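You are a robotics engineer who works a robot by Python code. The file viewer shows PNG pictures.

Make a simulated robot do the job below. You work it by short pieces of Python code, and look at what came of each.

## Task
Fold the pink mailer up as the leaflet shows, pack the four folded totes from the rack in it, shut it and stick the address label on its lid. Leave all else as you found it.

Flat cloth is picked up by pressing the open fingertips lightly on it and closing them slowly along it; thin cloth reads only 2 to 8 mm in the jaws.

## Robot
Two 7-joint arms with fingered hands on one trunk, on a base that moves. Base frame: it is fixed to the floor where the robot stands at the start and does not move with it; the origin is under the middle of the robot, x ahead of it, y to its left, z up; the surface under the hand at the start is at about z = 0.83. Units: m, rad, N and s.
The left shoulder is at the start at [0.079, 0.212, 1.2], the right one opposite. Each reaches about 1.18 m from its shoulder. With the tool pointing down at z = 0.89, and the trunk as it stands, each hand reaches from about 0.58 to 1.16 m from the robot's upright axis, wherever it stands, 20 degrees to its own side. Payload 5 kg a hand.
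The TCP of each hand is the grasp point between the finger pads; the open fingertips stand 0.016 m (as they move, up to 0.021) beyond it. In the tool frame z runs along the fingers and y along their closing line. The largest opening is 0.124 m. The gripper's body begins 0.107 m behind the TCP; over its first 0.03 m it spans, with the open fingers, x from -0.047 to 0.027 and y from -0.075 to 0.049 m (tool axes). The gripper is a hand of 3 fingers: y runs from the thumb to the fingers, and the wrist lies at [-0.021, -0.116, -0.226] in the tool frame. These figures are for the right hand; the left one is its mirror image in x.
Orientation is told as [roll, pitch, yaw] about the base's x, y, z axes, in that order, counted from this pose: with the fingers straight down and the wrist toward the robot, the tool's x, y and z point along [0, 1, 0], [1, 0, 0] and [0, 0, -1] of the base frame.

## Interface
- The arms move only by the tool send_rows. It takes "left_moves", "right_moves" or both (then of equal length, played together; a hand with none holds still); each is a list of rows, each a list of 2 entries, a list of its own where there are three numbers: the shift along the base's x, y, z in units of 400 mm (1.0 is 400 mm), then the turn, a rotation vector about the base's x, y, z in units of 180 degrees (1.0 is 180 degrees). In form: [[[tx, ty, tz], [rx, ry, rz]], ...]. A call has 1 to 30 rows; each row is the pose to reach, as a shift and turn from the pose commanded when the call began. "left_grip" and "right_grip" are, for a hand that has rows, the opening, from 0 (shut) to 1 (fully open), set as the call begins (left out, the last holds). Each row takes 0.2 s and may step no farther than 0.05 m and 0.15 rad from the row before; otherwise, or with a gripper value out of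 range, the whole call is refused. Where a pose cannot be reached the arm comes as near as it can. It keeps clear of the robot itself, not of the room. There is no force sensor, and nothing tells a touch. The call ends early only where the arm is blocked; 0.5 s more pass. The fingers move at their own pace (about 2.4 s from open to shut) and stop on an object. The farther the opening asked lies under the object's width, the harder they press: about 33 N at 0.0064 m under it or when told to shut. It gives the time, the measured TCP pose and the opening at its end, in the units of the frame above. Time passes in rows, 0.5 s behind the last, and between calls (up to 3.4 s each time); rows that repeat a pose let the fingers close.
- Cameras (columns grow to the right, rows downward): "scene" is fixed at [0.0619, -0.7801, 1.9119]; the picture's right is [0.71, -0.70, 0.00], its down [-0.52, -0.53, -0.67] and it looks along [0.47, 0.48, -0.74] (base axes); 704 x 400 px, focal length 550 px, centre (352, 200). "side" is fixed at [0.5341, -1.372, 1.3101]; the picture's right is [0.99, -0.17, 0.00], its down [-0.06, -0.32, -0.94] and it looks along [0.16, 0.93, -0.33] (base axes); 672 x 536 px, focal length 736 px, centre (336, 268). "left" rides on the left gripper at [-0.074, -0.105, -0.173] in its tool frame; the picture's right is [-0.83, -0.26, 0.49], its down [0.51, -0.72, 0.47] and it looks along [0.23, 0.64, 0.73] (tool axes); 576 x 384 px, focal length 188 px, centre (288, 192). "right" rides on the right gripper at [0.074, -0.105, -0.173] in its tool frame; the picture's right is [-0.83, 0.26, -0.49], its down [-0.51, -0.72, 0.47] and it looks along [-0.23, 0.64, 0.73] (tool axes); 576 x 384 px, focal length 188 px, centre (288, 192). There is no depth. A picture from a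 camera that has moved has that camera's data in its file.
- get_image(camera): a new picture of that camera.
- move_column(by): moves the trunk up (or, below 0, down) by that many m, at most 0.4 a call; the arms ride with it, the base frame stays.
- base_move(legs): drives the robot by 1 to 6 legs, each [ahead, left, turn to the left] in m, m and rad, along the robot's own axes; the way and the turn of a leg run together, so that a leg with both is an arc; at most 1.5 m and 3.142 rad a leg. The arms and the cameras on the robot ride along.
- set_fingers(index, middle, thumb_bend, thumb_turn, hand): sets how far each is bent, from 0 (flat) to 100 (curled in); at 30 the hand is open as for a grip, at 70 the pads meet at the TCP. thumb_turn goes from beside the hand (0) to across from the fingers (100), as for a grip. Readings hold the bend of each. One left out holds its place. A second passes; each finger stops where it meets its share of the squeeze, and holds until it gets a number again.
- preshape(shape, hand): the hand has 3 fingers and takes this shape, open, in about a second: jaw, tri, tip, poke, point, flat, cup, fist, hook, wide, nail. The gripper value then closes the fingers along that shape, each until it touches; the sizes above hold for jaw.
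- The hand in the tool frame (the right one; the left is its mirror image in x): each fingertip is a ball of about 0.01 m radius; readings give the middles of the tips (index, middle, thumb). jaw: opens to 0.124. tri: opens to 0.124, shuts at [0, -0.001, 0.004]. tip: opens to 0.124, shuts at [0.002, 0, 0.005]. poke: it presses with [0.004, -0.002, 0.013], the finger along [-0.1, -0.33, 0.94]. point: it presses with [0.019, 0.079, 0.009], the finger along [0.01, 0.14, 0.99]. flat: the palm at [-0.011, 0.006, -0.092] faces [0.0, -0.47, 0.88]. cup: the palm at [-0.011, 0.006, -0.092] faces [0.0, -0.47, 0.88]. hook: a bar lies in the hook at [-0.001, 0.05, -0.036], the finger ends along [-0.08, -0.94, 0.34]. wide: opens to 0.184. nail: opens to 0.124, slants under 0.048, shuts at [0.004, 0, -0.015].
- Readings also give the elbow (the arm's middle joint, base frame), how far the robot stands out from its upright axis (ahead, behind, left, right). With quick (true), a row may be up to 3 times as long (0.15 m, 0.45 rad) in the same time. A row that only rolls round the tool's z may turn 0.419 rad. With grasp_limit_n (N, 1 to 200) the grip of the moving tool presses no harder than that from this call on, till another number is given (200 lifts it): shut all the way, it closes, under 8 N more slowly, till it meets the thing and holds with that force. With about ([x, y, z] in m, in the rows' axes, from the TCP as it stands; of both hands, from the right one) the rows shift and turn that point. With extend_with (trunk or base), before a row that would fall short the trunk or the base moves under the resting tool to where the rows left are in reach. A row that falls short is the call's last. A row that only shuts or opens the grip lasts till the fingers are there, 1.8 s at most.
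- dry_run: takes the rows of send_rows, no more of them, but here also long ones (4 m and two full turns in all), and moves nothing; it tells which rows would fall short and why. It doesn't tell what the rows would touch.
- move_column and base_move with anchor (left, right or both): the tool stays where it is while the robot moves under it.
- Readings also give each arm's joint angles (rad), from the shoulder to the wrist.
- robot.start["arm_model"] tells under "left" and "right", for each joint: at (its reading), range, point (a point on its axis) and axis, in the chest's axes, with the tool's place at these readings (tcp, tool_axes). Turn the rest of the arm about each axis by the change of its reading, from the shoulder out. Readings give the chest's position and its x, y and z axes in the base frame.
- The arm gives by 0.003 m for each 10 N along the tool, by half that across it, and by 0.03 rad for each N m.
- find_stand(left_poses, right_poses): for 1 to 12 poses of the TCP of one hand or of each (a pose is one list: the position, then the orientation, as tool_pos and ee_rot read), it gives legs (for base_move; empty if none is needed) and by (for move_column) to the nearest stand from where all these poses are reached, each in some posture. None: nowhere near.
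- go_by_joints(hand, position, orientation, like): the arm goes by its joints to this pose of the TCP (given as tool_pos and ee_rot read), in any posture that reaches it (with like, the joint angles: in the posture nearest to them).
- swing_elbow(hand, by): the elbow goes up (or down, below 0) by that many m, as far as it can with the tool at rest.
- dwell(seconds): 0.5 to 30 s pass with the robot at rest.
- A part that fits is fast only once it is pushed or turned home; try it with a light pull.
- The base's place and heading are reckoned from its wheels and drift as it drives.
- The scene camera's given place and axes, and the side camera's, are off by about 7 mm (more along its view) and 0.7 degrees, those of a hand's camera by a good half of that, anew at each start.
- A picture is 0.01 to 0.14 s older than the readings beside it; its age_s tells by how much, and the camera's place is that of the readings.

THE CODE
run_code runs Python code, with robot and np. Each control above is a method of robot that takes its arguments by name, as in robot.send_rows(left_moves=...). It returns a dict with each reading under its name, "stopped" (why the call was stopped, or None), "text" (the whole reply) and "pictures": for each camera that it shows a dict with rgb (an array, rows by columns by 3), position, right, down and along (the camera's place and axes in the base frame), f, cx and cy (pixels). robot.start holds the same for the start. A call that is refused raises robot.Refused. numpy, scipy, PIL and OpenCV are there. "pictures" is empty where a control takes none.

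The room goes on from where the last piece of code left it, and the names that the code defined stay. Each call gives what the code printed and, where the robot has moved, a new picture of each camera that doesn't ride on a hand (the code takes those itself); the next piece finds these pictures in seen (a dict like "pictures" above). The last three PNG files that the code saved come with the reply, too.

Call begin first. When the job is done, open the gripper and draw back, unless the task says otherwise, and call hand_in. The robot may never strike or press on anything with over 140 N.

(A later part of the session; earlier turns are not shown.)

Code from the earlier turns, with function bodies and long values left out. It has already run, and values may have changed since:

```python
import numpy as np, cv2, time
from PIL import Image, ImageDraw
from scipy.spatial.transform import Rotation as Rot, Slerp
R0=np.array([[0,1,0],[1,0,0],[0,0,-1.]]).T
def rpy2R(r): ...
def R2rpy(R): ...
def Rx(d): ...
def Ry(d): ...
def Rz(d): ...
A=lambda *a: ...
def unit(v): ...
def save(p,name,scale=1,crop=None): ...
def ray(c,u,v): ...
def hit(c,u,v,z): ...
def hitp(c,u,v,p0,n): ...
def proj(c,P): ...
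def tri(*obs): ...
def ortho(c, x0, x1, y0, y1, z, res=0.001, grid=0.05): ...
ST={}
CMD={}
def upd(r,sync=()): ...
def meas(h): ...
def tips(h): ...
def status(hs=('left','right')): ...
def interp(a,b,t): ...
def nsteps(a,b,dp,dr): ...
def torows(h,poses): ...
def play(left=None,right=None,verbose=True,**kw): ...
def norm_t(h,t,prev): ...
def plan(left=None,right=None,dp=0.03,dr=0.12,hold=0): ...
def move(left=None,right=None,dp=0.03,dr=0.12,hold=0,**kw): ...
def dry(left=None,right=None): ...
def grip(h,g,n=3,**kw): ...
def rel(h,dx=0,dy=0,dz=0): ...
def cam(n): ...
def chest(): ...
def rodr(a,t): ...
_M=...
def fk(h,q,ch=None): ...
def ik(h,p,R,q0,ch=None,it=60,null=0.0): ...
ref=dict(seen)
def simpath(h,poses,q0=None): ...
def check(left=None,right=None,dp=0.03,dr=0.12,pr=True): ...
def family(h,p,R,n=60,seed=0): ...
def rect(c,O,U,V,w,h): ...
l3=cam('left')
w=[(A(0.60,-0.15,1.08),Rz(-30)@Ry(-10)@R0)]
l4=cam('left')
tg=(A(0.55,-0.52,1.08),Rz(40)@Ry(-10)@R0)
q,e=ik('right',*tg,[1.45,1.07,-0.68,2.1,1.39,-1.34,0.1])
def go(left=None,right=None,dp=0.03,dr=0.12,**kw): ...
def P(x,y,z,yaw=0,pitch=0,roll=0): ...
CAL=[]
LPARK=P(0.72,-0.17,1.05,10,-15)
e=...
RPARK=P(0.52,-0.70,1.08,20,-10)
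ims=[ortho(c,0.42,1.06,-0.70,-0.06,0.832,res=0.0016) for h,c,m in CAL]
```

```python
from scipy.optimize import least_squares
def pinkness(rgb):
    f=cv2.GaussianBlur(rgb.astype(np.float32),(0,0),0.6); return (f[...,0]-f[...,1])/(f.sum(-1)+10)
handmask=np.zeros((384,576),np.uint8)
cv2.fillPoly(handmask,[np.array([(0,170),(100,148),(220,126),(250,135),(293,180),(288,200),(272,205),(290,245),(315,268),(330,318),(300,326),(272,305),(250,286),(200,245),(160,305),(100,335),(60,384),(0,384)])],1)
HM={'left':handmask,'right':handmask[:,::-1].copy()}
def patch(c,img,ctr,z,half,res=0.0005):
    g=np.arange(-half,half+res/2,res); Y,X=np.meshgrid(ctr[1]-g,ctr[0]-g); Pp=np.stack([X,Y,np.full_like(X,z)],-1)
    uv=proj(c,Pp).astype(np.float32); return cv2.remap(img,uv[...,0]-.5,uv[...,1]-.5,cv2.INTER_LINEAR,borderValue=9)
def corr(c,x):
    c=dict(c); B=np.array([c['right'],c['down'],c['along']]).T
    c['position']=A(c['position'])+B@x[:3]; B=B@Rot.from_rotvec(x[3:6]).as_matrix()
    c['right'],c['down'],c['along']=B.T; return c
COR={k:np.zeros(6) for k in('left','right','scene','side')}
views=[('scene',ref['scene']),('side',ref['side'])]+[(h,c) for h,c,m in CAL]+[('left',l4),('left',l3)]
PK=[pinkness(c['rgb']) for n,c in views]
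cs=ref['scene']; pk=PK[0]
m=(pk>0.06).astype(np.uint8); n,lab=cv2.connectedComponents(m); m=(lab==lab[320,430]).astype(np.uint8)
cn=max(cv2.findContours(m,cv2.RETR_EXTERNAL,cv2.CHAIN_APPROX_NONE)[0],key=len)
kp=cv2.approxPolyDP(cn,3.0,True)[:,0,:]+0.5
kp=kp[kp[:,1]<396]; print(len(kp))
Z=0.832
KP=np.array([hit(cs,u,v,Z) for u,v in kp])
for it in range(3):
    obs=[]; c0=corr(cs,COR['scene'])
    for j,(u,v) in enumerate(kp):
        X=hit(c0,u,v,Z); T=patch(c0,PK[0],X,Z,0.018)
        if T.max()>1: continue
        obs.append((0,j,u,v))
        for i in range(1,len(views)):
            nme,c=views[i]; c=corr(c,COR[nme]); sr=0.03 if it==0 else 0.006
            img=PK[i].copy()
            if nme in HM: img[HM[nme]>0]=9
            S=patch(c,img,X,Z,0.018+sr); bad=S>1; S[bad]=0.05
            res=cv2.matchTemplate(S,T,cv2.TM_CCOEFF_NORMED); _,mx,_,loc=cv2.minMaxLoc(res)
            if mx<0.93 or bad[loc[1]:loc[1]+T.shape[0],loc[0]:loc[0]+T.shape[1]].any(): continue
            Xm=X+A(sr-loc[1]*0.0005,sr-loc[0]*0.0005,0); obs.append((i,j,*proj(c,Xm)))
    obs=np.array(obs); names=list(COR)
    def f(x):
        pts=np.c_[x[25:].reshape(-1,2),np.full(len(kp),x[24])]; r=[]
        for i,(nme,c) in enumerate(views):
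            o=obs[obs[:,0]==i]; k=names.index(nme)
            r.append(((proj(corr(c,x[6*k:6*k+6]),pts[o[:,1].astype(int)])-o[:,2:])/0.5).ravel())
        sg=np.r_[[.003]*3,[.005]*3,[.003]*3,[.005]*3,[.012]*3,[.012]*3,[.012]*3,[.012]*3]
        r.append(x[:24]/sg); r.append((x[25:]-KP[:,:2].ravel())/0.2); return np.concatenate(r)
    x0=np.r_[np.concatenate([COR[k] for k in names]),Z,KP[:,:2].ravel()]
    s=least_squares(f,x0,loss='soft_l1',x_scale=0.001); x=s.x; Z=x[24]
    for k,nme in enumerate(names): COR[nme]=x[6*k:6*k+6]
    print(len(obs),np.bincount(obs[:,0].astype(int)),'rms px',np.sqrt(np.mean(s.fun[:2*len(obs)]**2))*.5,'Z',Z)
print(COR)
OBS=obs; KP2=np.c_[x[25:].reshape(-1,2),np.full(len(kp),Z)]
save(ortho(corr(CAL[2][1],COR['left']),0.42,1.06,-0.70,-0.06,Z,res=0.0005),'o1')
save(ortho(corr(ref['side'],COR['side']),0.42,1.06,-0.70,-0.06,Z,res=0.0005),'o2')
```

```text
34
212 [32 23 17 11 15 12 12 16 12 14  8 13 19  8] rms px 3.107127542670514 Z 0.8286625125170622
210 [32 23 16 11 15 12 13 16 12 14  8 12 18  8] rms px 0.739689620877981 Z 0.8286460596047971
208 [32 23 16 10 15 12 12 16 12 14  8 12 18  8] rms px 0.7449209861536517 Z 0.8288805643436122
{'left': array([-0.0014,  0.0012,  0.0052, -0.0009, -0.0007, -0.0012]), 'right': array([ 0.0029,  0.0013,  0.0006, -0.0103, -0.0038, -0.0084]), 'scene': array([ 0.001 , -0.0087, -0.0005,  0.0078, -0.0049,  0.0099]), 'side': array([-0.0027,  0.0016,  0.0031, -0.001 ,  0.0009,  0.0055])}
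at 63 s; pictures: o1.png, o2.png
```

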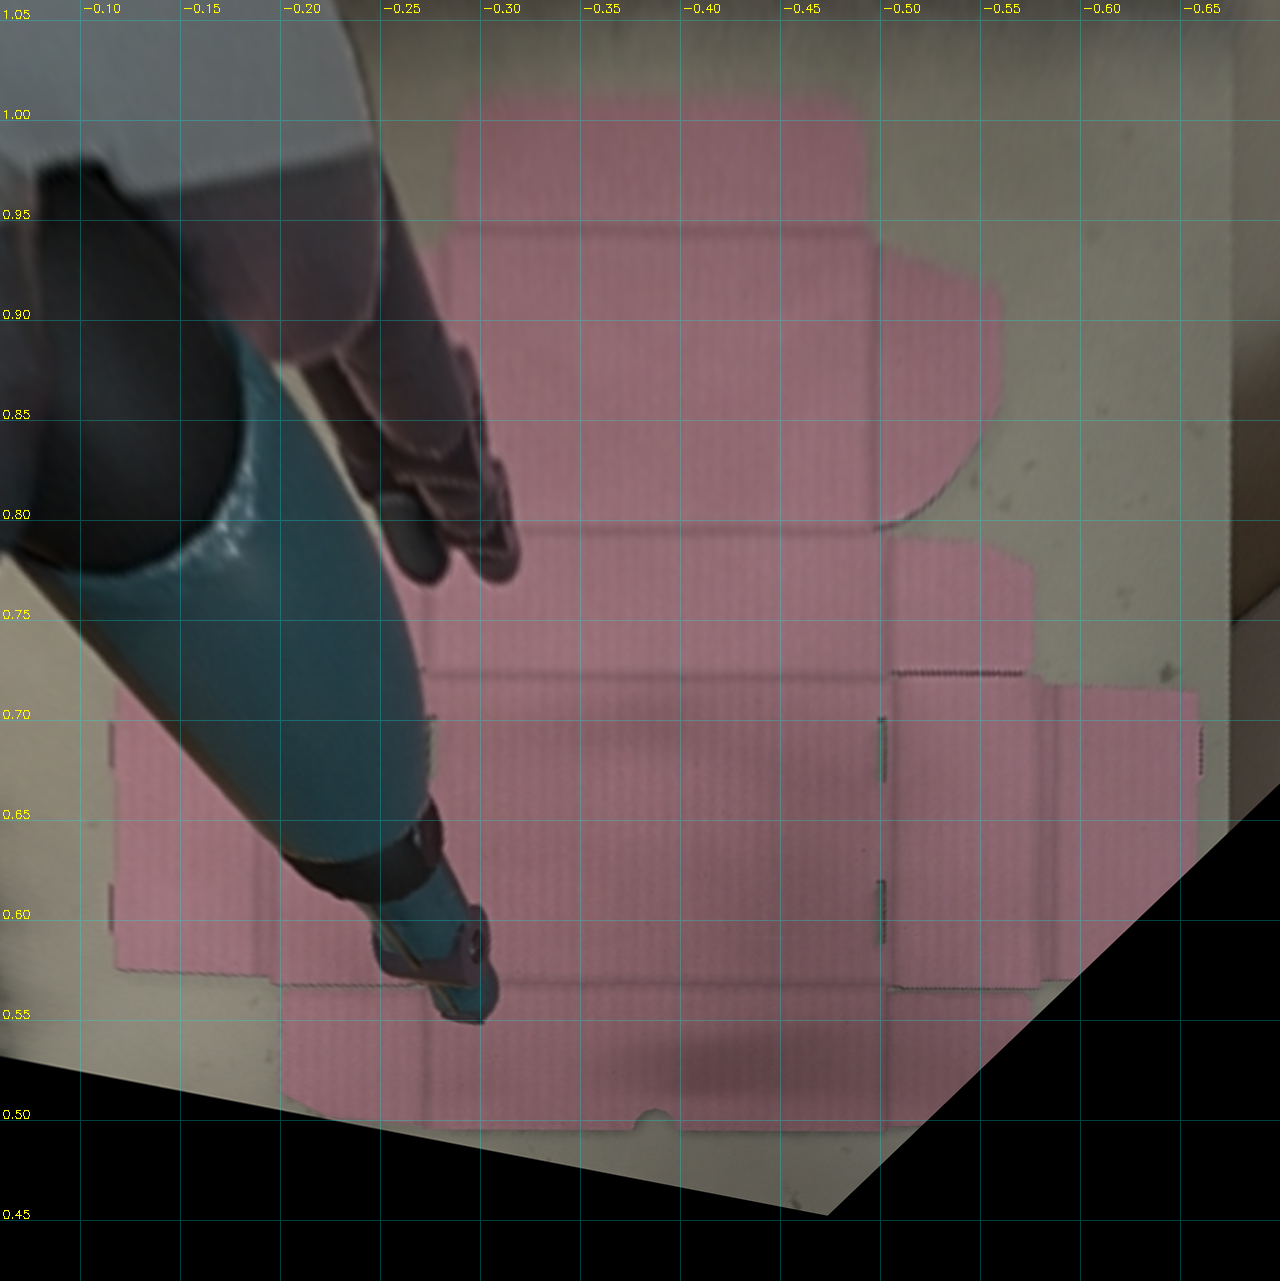

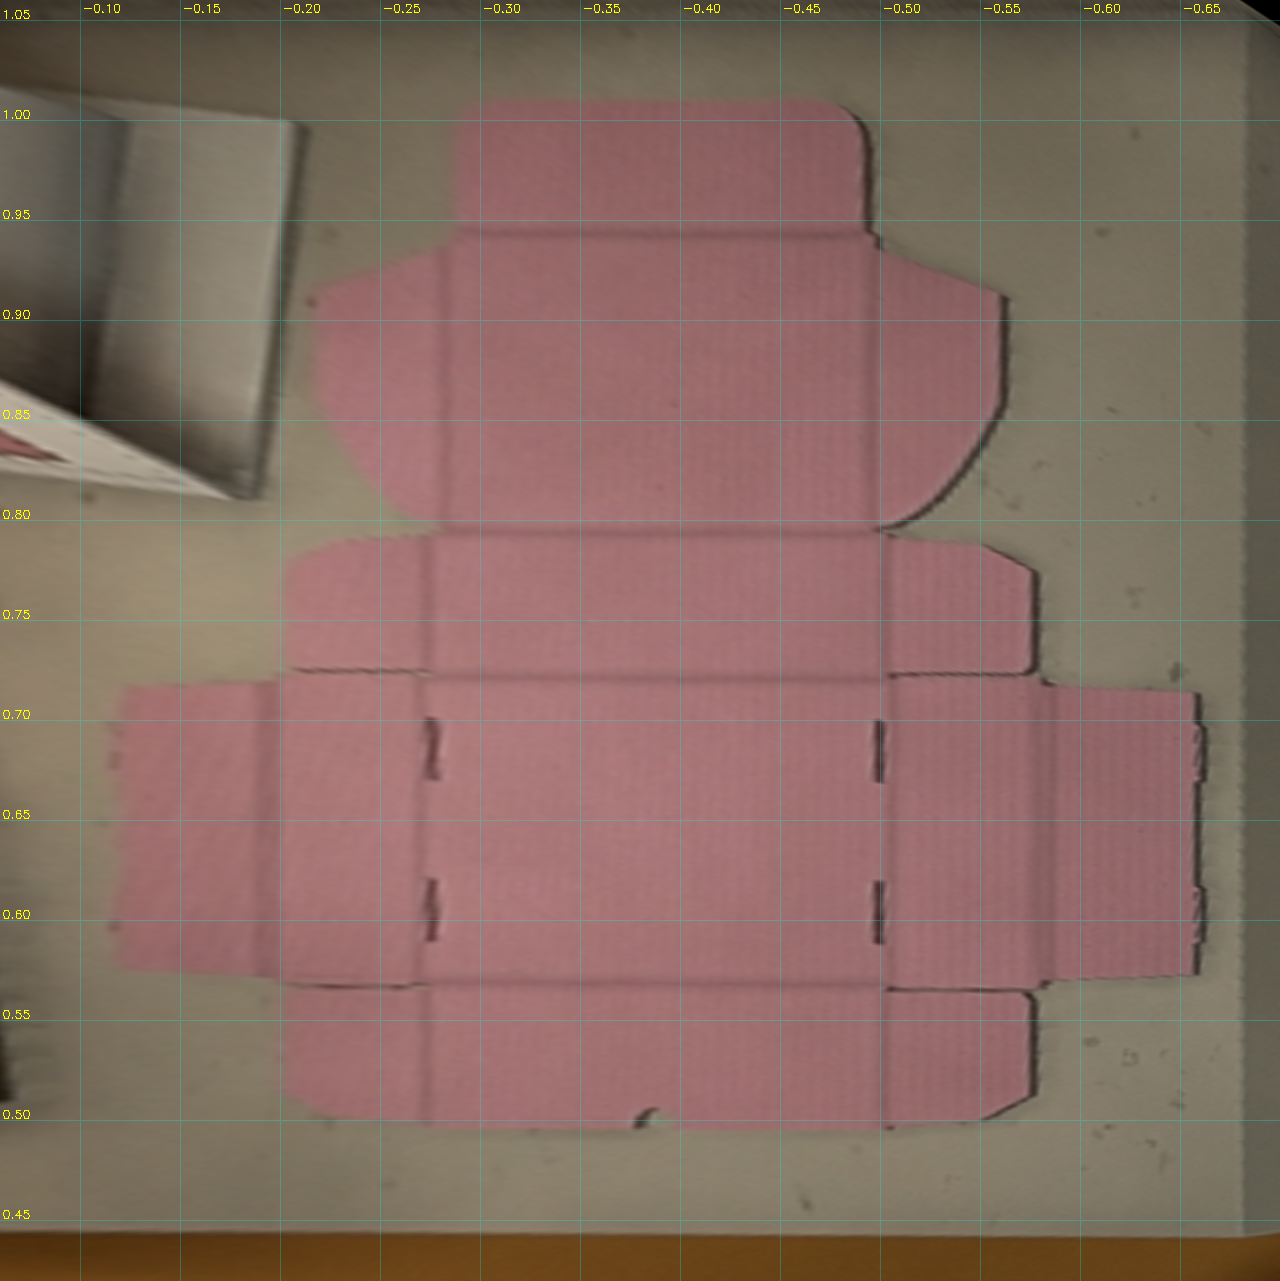

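```python
def cam(n):
    return corr(robot.get_image(camera=n)['pictures'][n],COR[n])
def shape(h,s):
    r=robot.preshape(shape=s,hand=h); upd(r); return r
def fingers(h,**kw):
    r=robot.set_fingers(hand=h,**kw); upd(r); return r
go(right=P(0.62,-0.92,1.10,0,0))
ims=[]
r=shape('right','nail'); print(r['text'])
for g in (1,0.35,0.15,0):
    grip('right',g,n=6); print(g,ST['right_finger_gap'],ST['right_bend'],ST['right_fingertips'])
    c=cam('side'); u,v=proj(c,meas('right')[0]); ims.append(np.array(Image.fromarray(c['rgb']).crop((int(u)-200,int(v)-250,int(u)+170,int(v)+60)).resize((740,620),Image.LANCZOS)))
save(np.vstack([np.hstack(ims[:2]),np.hstack(ims[2:])]),'o1')
save(cam('right'),'r',4,(200,110,400,330))
```

```text
clock: 65.9
left_tool_pos: [0.7204, -0.17, 1.0494]
left_ee_rot: [-0.005, -0.265, 0.18]
left_finger_gap: 0.1238
left_shape: jaw
left_bend: [30.0, 30.0, 30.0, 97.0]
left_fingertips: [[-0.0086, 0.0718, 0.0042], [0.0167, 0.0717, 0.0053], [0.0, -0.0718, 0.0018]]
left_joint angles: [1.977, 0.651, -1.319, 1.772, 0.644, -1.468, 1.244]
left_elbow: [0.3218, 0.1911, 1.1552]
right_tool_pos: [0.6182, -0.9186, 1.0979]
right_ee_rot: [0.002, -0.003, 0.0]
right_finger_gap: 0.1167
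right_shape: nail
right_bend: [31.0, 91.0, 30.0, 97.0]
right_fingertips: [[0.0014, 0.072, 0.0035], [-0.0141, -0.003, -0.0514], [0.0, -0.0717, 0.0025]]
right_joint angles: [1.653, 1.213, -0.656, 1.412, 1.278, -1.377, 0.061]
right_elbow: [0.0995, -0.9331, 1.1382]
trunk travel left (down, up): [-0.39, 0.173]
robot x, y, heading: [-0.162, -0.2809, -0.009]
stands out: [0.965, 0.274, 0.56, 0.748]
chest position: [-0.0971, -0.2817, 1.2045]
chest axes: [[0.8629, -0.0024, -0.5053], [0.0028, 1.0, 0.0], [0.5053, -0.0014, 0.863]]
1 0.1242 [30.0, 93.0, 30.0, 97.0] [[0.0014, 0.072, 0.0035], [-0.013, -0.0037, -0.0572], [-0.0004, -0.0729, 0.0018]]
0.35 0.0433 [66.0, 93.0, 48.0, 100.0] [[0.004, 0.032, -0.0154], [-0.013, -0.0037, -0.0572], [0.0028, -0.0318, -0.0161]]
0.15 0.019 [72.0, 93.0, 50.0, 100.0] [[0.0047, 0.0201, -0.0152], [-0.013, -0.0037, -0.0572], [0.0025, -0.0199, -0.0165]]
0 0.0 [76.0, 100.0, 56.0, 100.0] [[0.0069, 0.0047, -0.0142], [-0.0122, -0.0044, -0.0699], [0.0022, -0.0087, -0.0167]]
at 78 s; pictures: scene, side, o1.png, r.png
```

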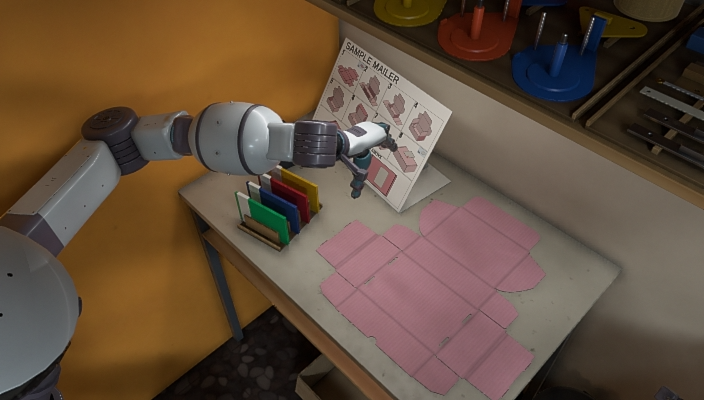

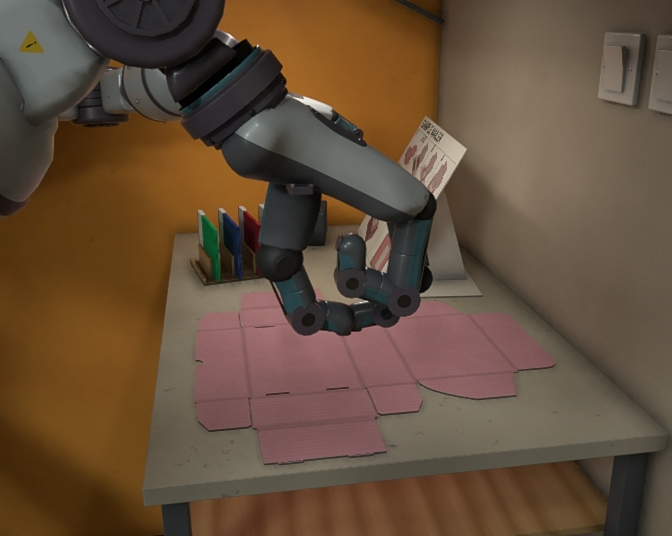

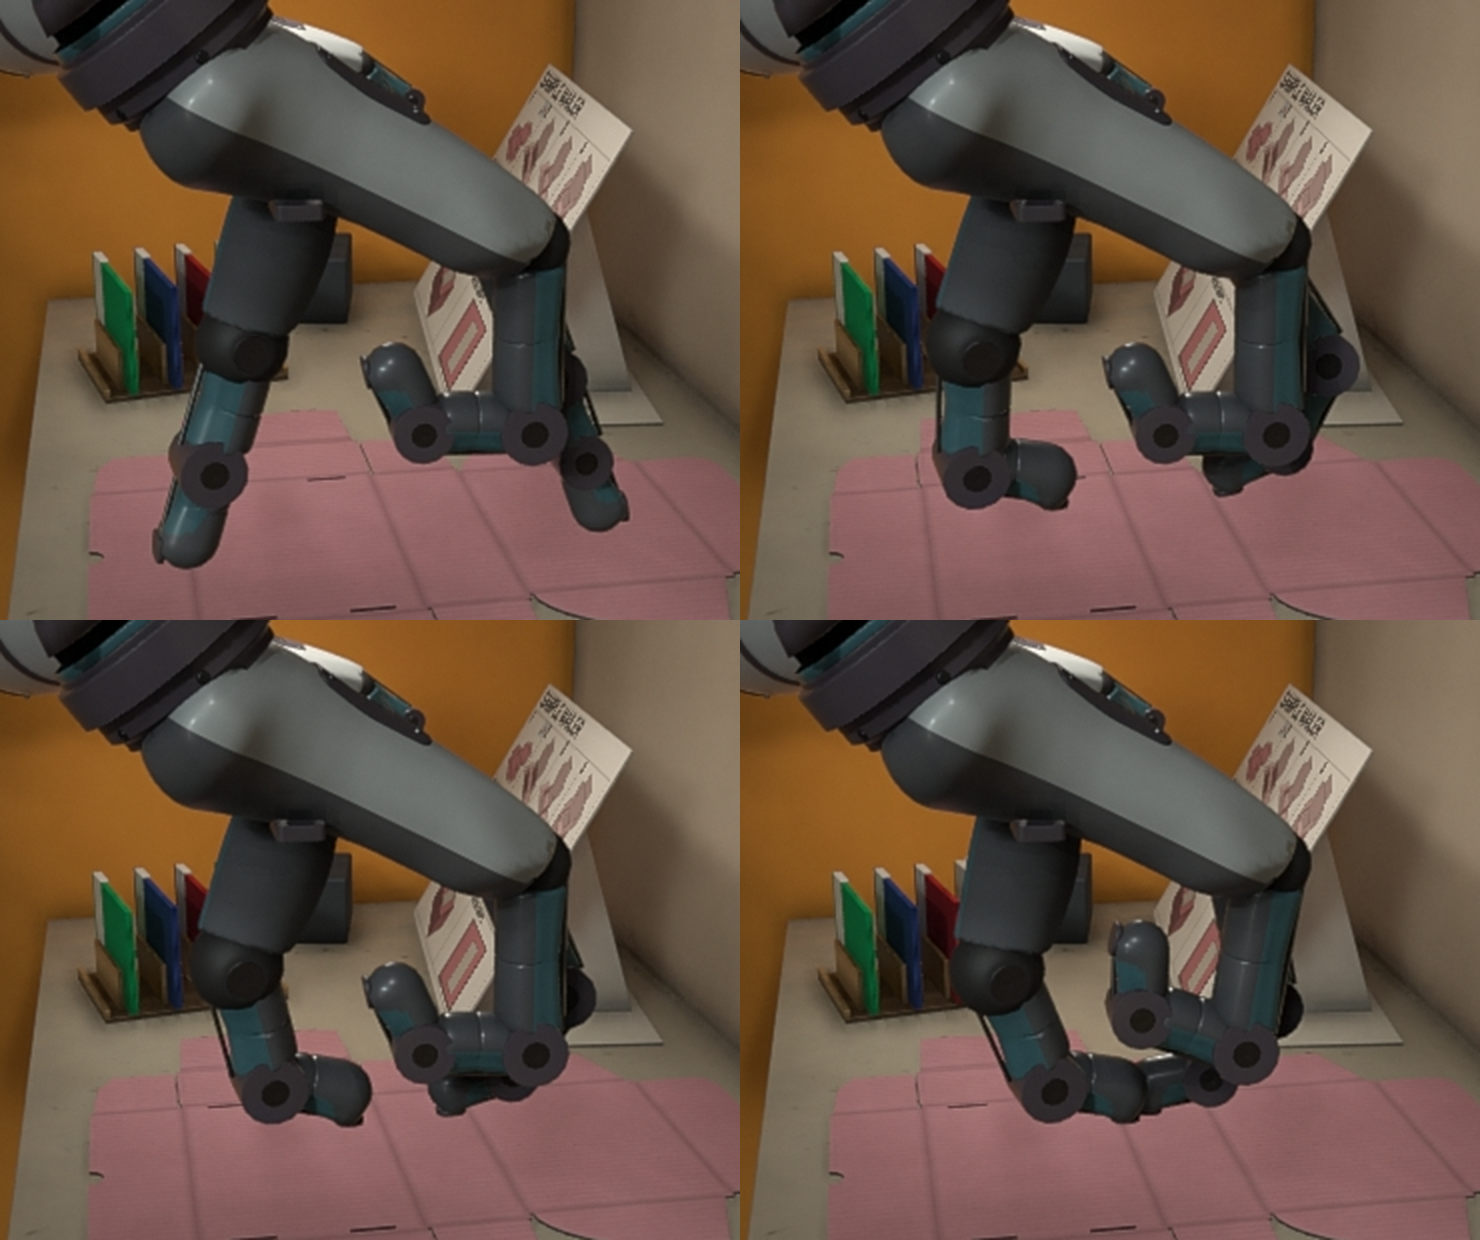

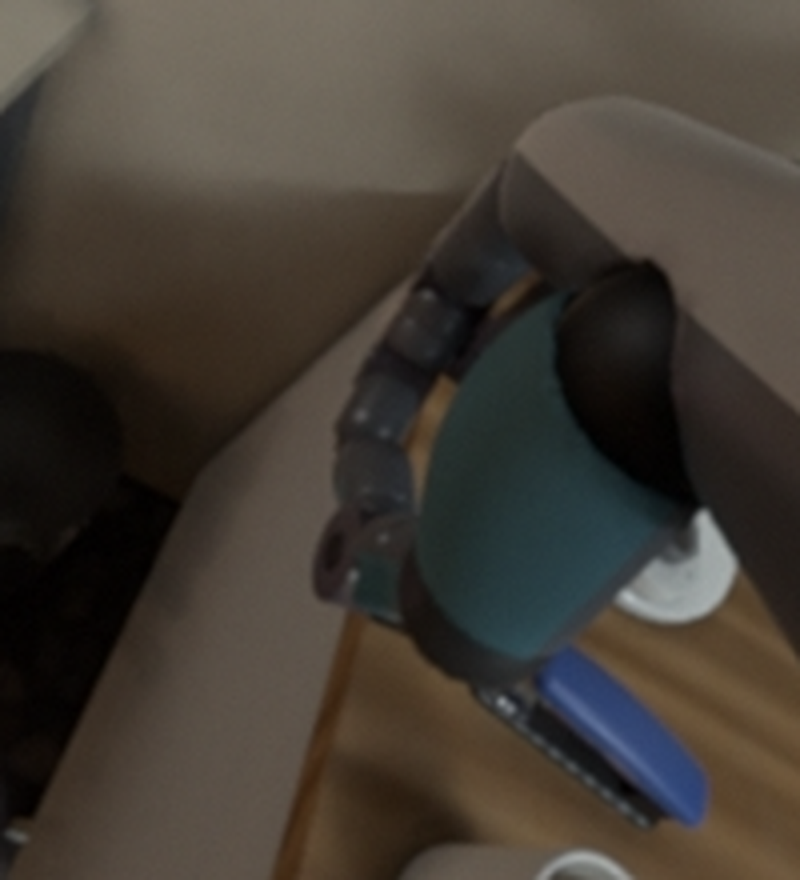

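```python
def handpic(h='right',w=500):
    c=cam('side'); u,v=proj(c,meas(h)[0]); return np.array(Image.fromarray(c['rgb']).crop((int(u)-170,int(v)-230,int(u)+230,int(v)+70)).resize((w,w*3//4),Image.LANCZOS))
ims=[]
def rec(lbl):
    print(lbl,ST['right_shape'],ST['right_finger_gap'],ST['right_bend'],ST['right_fingertips']); im=handpic(); cv2.putText(im,lbl,(5,20),0,0.6,(255,255,0),2); ims.append(im)
grip('right',0.35,n=6)
fingers('right',index=0,middle=0); upd(robot.dwell(seconds=1.5)); rec('nail, fingers 0')
shape('right','nail'); grip('right',0.35,n=8)
fingers('right',thumb_bend=0,thumb_turn=0); upd(robot.dwell(seconds=1.5)); rec('nail, thumb aside')
for s in('poke','point','hook','jaw'):
    shape('right',s); upd(robot.dwell(seconds=1.5)); rec(s)
grip('right',0.4,n=8); rec('jaw .4')
grip('right',0.0,n=8); rec('jaw 0')
fingers('right',index=50,middle=50,thumb_bend=0,thumb_turn=0); upd(robot.dwell(seconds=1.5)); rec('50 50 0 0')
save(np.vstack([np.hstack(ims[i:i+3]) for i in(0,3,6)]),'o1')
```

```text
nail, fingers 0 fingers 0.1349 [2.0, 24.0, 42.0, 100.0] [[0.0159, 0.1164, -0.0282], [-0.0151, 0.0864, -0.0094], [0.0026, -0.0325, -0.016]]
nail, thumb aside fingers 0.1276 [66.0, 93.0, 2.0, 61.0] [[0.004, 0.0316, -0.015], [-0.0128, -0.0036, -0.0569], [0.0683, -0.0951, -0.0236]]
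poke poke 0.0 [71.0, 93.0, 100.0, 100.0] [[0.0037, 0.001, 0.0041], [-0.0132, -0.0047, -0.0566], [0.0093, -0.0041, -0.0504]]
point point 0.0 [28.0, 100.0, 100.0, 86.0] [[0.0178, 0.0718, 0.0027], [-0.0132, -0.0094, -0.0685], [0.0234, 0.0371, -0.0322]]
hook hook 0.04 [59.0, 52.0, 77.0, 13.0] [[0.0119, 0.0422, -0.0203], [-0.0152, 0.0469, -0.0122], [0.0614, 0.0589, -0.0517]]
jaw jaw 0.117 [31.0, 30.0, 34.0, 97.0] [[0.0097, 0.0692, 0.0048], [-0.0145, 0.0715, 0.0038], [0.0003, -0.0735, 0.0024]]
jaw .4 jaw 0.0499 [54.0, 54.0, 54.0, 100.0] [[0.0089, 0.0356, 0.0047], [-0.0152, 0.0344, 0.0048], [0.0005, -0.0344, 0.0038]]
jaw 0 jaw 0.0001 [71.0, 72.0, 73.0, 100.0] [[0.0103, 0.0051, 0.0051], [-0.0141, 0.0016, 0.0033], [0.0, -0.0047, 0.0019]]
50 50 0 0 fingers 0.1511 [50.0, 50.0, 3.0, 38.0] [[0.0086, 0.0406, 0.0049], [-0.0161, 0.0409, 0.0047], [0.1025, -0.0839, -0.05]]
at 113 s; pictures: scene, side, o1.png
```

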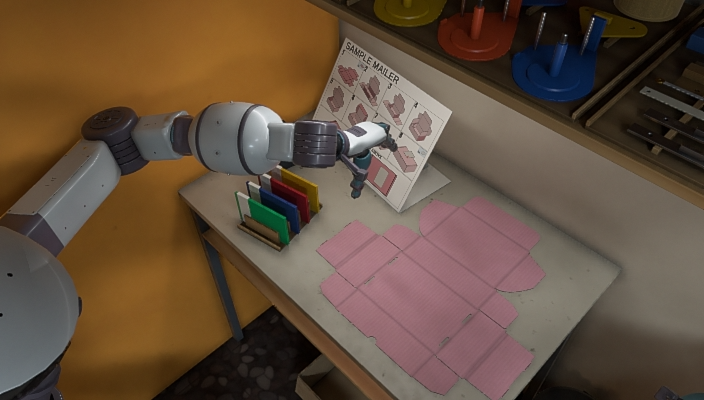

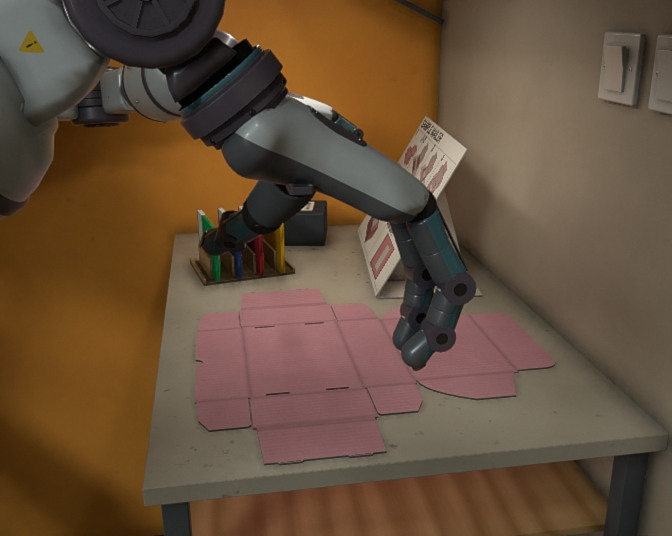

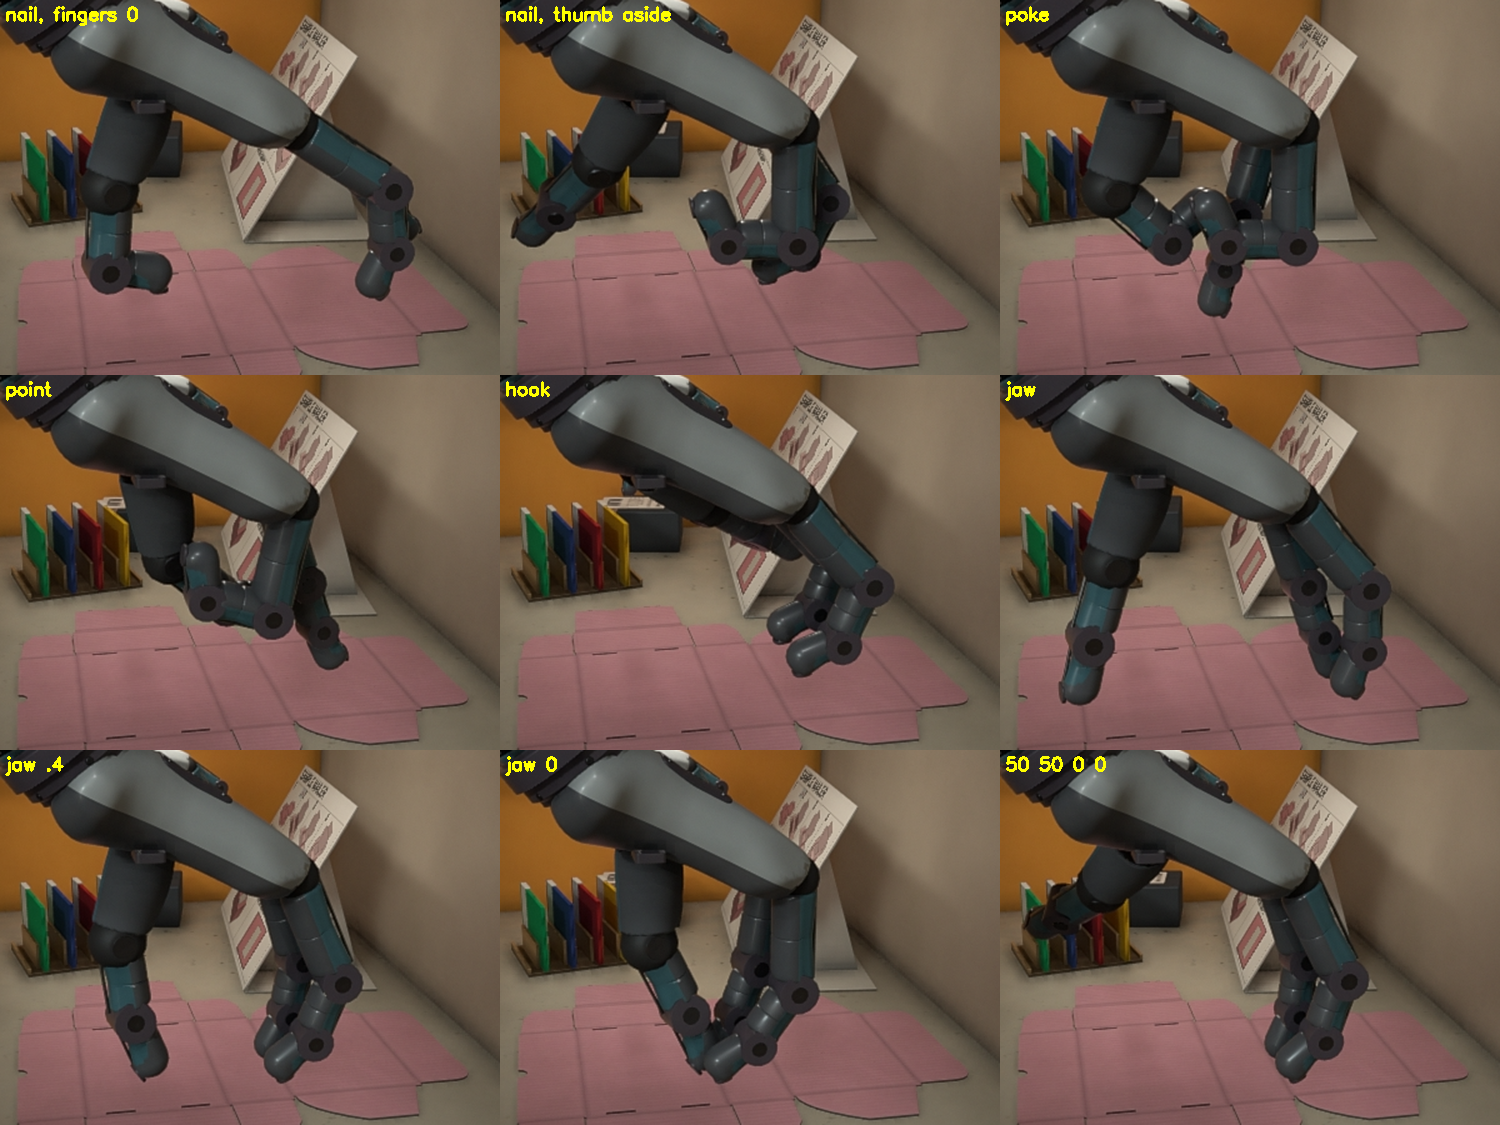

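```python
def settle(h,n=4,**kw):
    for i in range(n):
        b0=np.array(ST[h+'_fingertips']); fingers(h,**kw)
        if np.abs(np.array(ST[h+'_fingertips'])-b0).max()<0.004: break
def shp(h,s,n=4):
    for i in range(n):
        b0=np.array(ST[h+'_fingertips']); shape(h,s)
        if np.abs(np.array(ST[h+'_fingertips'])-b0).max()<0.004: break
shp('right','nail'); grip('right',0.35,n=8); settle('right',index=0,middle=0)
print(ST['right_fingertips'])
go(right=P(0.50,-0.60,1.0,0,0))
go(left=P(0.70,-0.28,1.0,-30,0)); shp('left','poke'); print(ST['left_fingertips'])
go(left=[P(0.665,-0.31,0.93,-75,0),P(0.665,-0.31,0.86,-75,0)])
for z in np.arange(0.852,0.8355,-0.002):
    move(left=P(0.665,-0.31,z,-75),hold=1); print(round(z,4),meas('left')[0],ST['left_fingertips'][0],tips('left')[0],ST['left_bend'])
status()
```

```text
[[0.0153, 0.119, -0.0299], [-0.0154, 0.1302, -0.0227], [0.0032, -0.0336, -0.0155]]
left maxerr 0.0000 qend [ 1.97  0.54 -1.32  1.57  1.15 -1.19  0.51] margin [0.99 0.94 1.25 0.76 1.71 0.6  1.85] 
   elbow min [0.32 0.14 1.15] max [0.35 0.19 1.15] wrist end [ 0.61 -0.2   1.23] maxz 1.24
Traceback (most recent call last):
  File "code21", line 13, in <module>
    go(left=P(0.70,-0.28,1.0,-30,0)); shp('left','poke'); print(ST['left_fingertips'])
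    ~~^^^^^^^^^^^^^^^^^^^^^^^^^^^^^^
  File "code16", line 4, in go
    check(left,right); raise RuntimeError('check failed')
                       ^^^^^^^^^^^^^^^^^^^^^^^^^^^^^^^^^^
RuntimeError: check failed
at 127 s; pictures: scene, side
```

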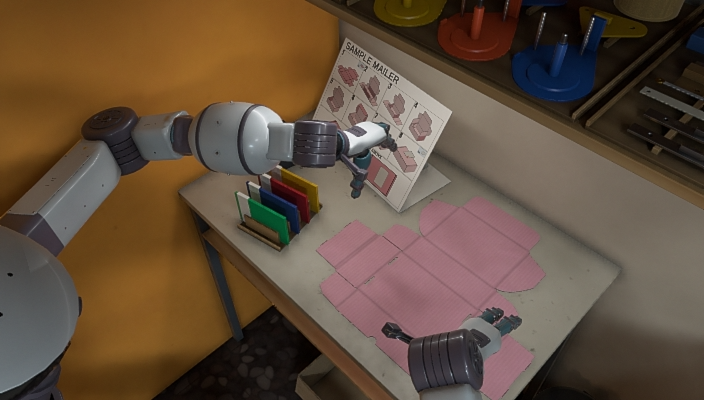

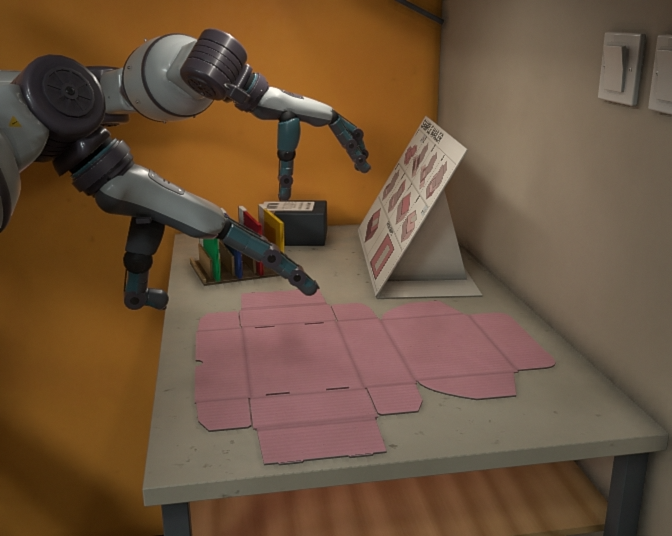

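```python
def boxdist(Pt,lo,hi): return np.linalg.norm(np.maximum(0,np.maximum(A(lo)-Pt,Pt-A(hi))),axis=-1)
def check(left=None,right=None,dp=0.03,dr=0.12,pr=True):
    o=plan(left,right,dp,dr); ok=True
    for h,s in o.items():
        Q,E,W,err=simpath(h,s); rg=_M[h][5]
        mar=np.minimum(Q-rg[:,0],rg[:,1]-Q).min(0)
        t=np.linspace(0,1,8)[:,None,None]; F=E*(1-t)+W*t
        drack=boxdist(F,(0.50,-0.07,0.8),(0.70,0.13,0.945)).min()-0.085
        dtab=boxdist(F,(0.44,-0.68,0.7),(1.06,0.31,0.83)).min()-0.085
        dshelf=boxdist(F,(0.62,-1.0,1.41),(1.06,0.31,1.6)).min()-0.085
        if pr: print(h,'maxerr %.4f'%err.max(),'qend',Q[-1].round(2),'margin',mar.round(2),'\n   elbow min',E.min(0).round(2),'max',E.max(0).round(2),'wrist end',W[-1].round(2),'rack %.3f table %.3f shelf %.3f'%(drack,dtab,dshelf))
        if err.max()>0.002 or E[:,1].max()>max(0.18,ST[h+'_elbow'][1]+0.005) or min(drack,dtab,dshelf)<0.015: ok=False
    return ok
r=upd(robot.swing_elbow(hand='left',by=-0.06)); print(ST['left_elbow'],r['stopped'])
go(left=P(0.70,-0.28,1.0,-30,0)); shp('left','poke'); print(ST['left_fingertips'])
go(left=[P(0.665,-0.31,0.93,-75,0),P(0.665,-0.31,0.86,-75,0)])
for z in np.arange(0.852,0.8355,-0.002):
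    move(left=P(0.665,-0.31,z,-75),hold=1); print(round(z,4),meas('left')[0],ST['left_fingertips'][0],tips('left')[0],ST['left_bend'])
status()
```

```text
[0.3225, 0.1748, 1.0885] None
[[-0.0044, 0.0005, 0.0044], [0.0131, -0.0035, -0.0565], [-0.0086, -0.0046, -0.0489]]
0.852 [ 0.6663 -0.3106  0.8514] [-0.0044, 0.0005, 0.0044] [ 0.6622 -0.3122  0.847 ] [71.0, 93.0, 100.0, 100.0]
0.85 [ 0.6665 -0.3106  0.8491] [-0.0044, 0.0005, 0.0044] [ 0.6624 -0.3122  0.8447] [71.0, 93.0, 100.0, 100.0]
0.848 [ 0.6656 -0.3095  0.8482] [-0.0044, 0.0005, 0.0044] [ 0.6615 -0.3111  0.8438] [71.0, 93.0, 100.0, 100.0]
0.846 [ 0.6654 -0.3097  0.8484] [-0.0036, 0.0005, 0.0039] [ 0.6621 -0.3111  0.8445] [71.0, 93.0, 100.0, 100.0]
0.844 [ 0.6664 -0.3106  0.8483] [-0.0036, 0.0005, 0.0039] [ 0.6631 -0.312   0.8444] [71.0, 93.0, 100.0, 100.0]
0.842 [ 0.6662 -0.3101  0.8483] [-0.0036, 0.0005, 0.0039] [ 0.6629 -0.3115  0.8444] [71.0, 93.0, 100.0, 100.0]
0.84 [ 0.6667 -0.3105  0.8475] [-0.005, -0.0002, 0.0027] [ 0.6618 -0.3116  0.8448] [71.0, 93.0, 100.0, 100.0]
0.838 [ 0.6653 -0.312   0.8449] [-0.0058, -0.008, 0.0008] [ 0.6576 -0.3058  0.8441] [74.0, 93.0, 100.0, 100.0]
0.836 [ 0.664  -0.3087  0.8455] [-0.0058, -0.0061, 0.0004] [ 0.6568 -0.3043  0.8451] [72.0, 93.0, 100.0, 100.0]
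left p [ 0.664  -0.3087  0.8455] rpy [ -0.1  -0.1 -74.9] err mm [-1.   1.3  9.5] deg [-0.1  0.   0.1] gap 0.0 bend [72.0, 93.0, 100.0, 100.0]
    q [1.634, 0.431, -1.082, 1.377, 1.421, -1.178, -0.543] elbow [0.3293, 0.1003, 1.0088]
right p [ 0.499  -0.6006  1.0013] rpy [ 0.1 -0.2  0. ] err mm [-1.  -0.6  1.3] deg [ 0.1 -0.2  0. ] gap 0.1371 bend [0.0, 0.0, 37.0, 100.0]
    q [1.457, 1.199, -0.752, 2.197, 1.018, -1.442, 0.85] elbow [0.0905, -0.9303, 1.0998]
at 142 s; pictures: scene, side
```

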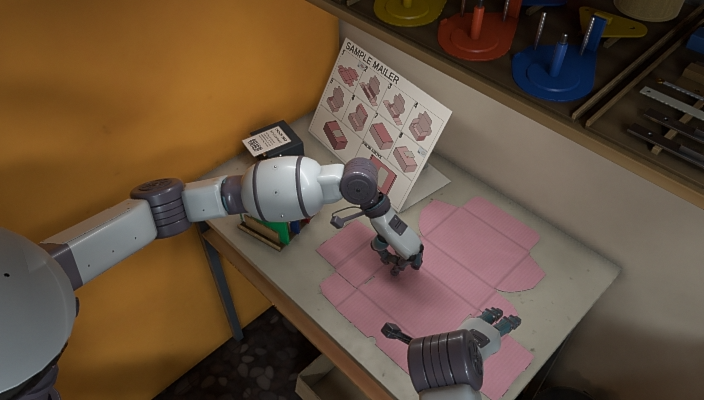

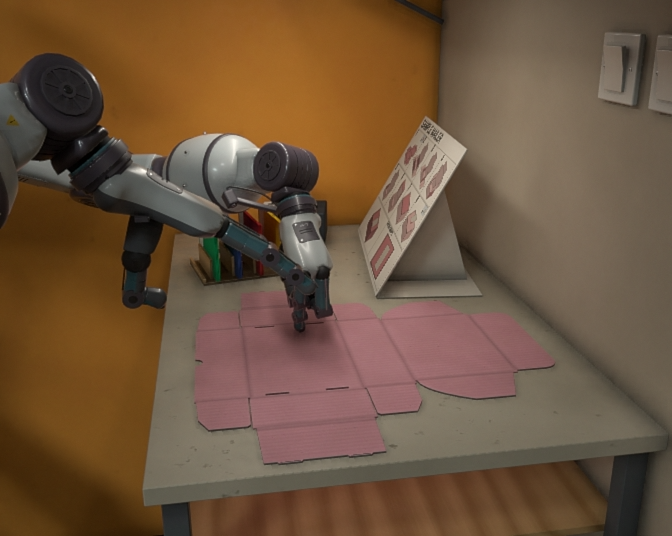

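```python
move(left=P(0.665,-0.31,0.853,-75),hold=3); move(left=P(0.665,-0.31,0.8445,-75),dp=0.004,hold=1)
def tipP(h,i,pt,R): return (A(pt)-R@A(ST[h+'_fingertips'][i]),R)
Rn=R0
go(right=[tipP('right',2,(0.474,-0.44,0.93),Rn),tipP('right',2,(0.474,-0.44,0.856),Rn)])
off=A(ST['right_fingertips'][2])
for z in np.arange(0.850,0.8375,-0.002):
    move(right=(A(0.474,-0.44,z)-Rn@off,Rn),hold=1); print(round(z,4),(meas('right')[0]-CMD['right'][0]).round(4),ST['right_fingertips'][2],tips('right')[2],ST['right_bend'])
status()
c=cam('side'); save(c,'d',5,(140,320,300,420))
save(cam('right'),'r',4,(160,200,400,384)); save(cam('left'),'l',2)
```

```text
0.85 [ 0.0001  0.0024 -0.0022] [0.0032, -0.0336, -0.0155] [ 0.4741 -0.4376  0.8477] [0.0, 0.0, 37.0, 100.0]
0.848 [ 0.0014  0.0003 -0.0007] [0.0032, -0.0336, -0.0155] [ 0.4754 -0.4397  0.8472] [0.0, 0.0, 36.0, 100.0]
0.846 [ 0.0008  0.0006 -0.0006] [0.0032, -0.0336, -0.0155] [ 0.4748 -0.4394  0.8453] [0.0, 0.0, 36.0, 100.0]
0.844 [0.0016 0.0011 0.    ] [0.0032, -0.0336, -0.0155] [ 0.4756 -0.4389  0.8439] [0.0, 0.0, 36.0, 100.0]
0.842 [ 0.0014  0.     -0.0008] [0.0032, -0.0336, -0.0155] [ 0.4754 -0.44    0.8411] [0.0, 0.0, 37.0, 100.0]
0.84 [0.0017 0.0015 0.0007] [0.0032, -0.0336, -0.0155] [ 0.4757 -0.4385  0.8406] [0.0, 0.0, 37.0, 100.0]
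0.838 [0.0022 0.0018 0.0024] [0.0038, -0.0331, -0.0169] [ 0.4767 -0.4377  0.8418] [0.0, 0.0, 37.0, 100.0]
left p [ 0.6642 -0.3112  0.8494] rpy [  0.1  -0.1 -74.9] err mm [-0.8 -1.2  4.9] deg [-0.  -0.1  0.1] gap 0.0 bend [71.0, 93.0, 100.0, 100.0]
    q [1.644, 0.433, -1.091, 1.381, 1.426, -1.175, -0.538] elbow [0.3327, 0.1016, 1.011]
right p [ 0.5098 -0.4414  0.8249] rpy [ 0.1 -0.1  0.1] err mm [2.2 1.8 2.4] deg [ 0.1 -0.1  0.1] gap 0.1373 bend [0.0, 0.0, 37.0, 100.0]
    q [1.33, 0.871, -1.007, 2.162, 0.569, -1.461, 1.08] elbow [0.1691, -0.8424, 0.9786]
at 151 s; pictures: scene, side, d.png, r.png, l.png
```

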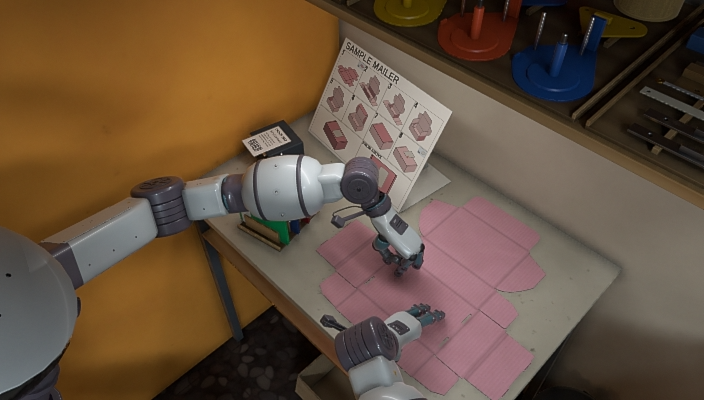

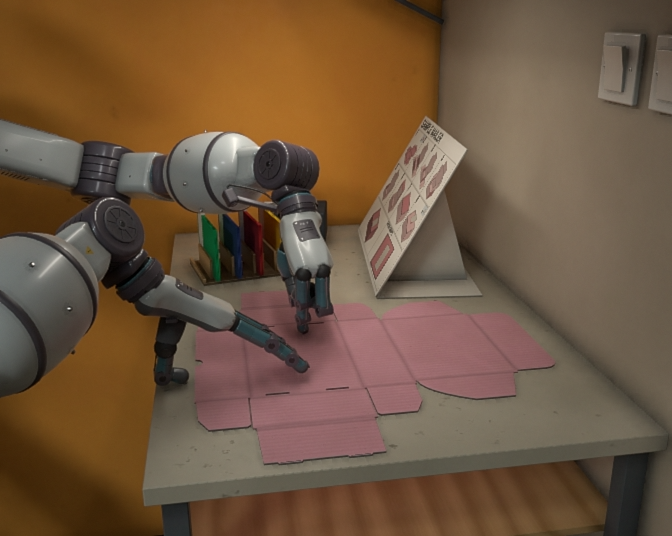

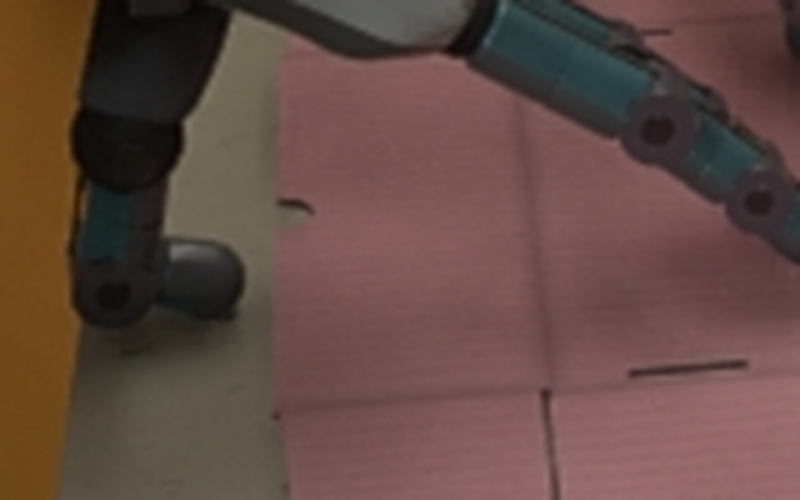

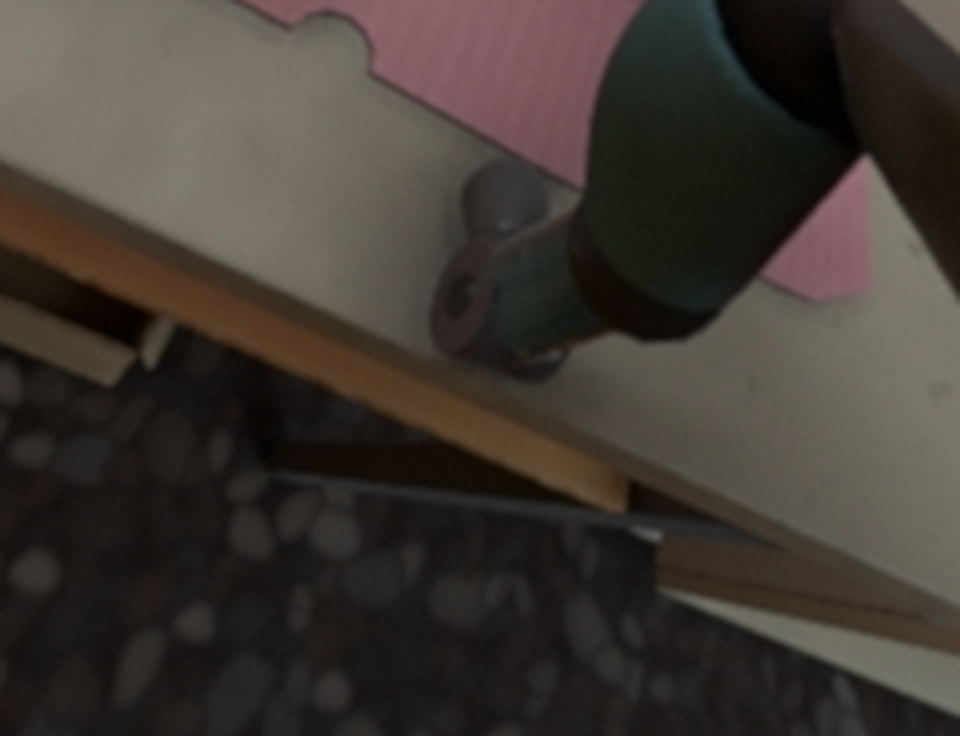

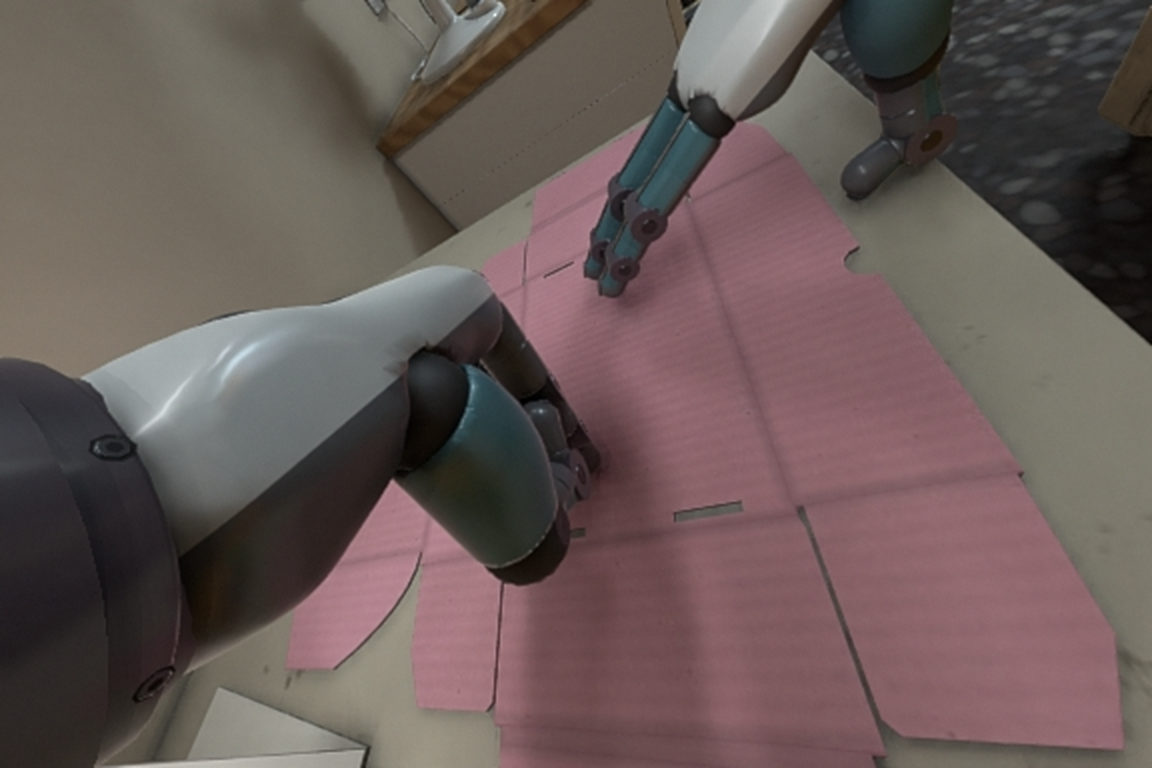

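```python
def thumbto(h,pt,R,off): return (A(pt)-R@off,R)
move(right=thumbto('right',(0.474,-0.44,0.839),Rn,off))
move(right=thumbto('right',(0.492,-0.44,0.839),Rn,off),dp=0.002,hold=1); print(tips('right')[2]); status(['right'])
c=cam('side'); save(c,'d',5,(140,320,300,420))
save(cam('right'),'r',4,(160,200,400,384)); save(cam('left'),'l',5,(360,20,560,200))
```

```text
[ 0.4917 -0.4408  0.8416]
right p [ 0.5257 -0.4425  0.825 ] rpy [0.  0.3 0.2] err mm [0.1 0.7 1.5] deg [-0.   0.3  0.2] gap 0.1395 bend [0.0, 0.0, 36.0, 100.0]
    q [1.34, 0.853, -1.0, 2.121, 0.579, -1.452, 1.056] elbow [0.1787, -0.8352, 0.9752]
at 154 s; pictures: scene, side, d.png, r.png, l.png
```

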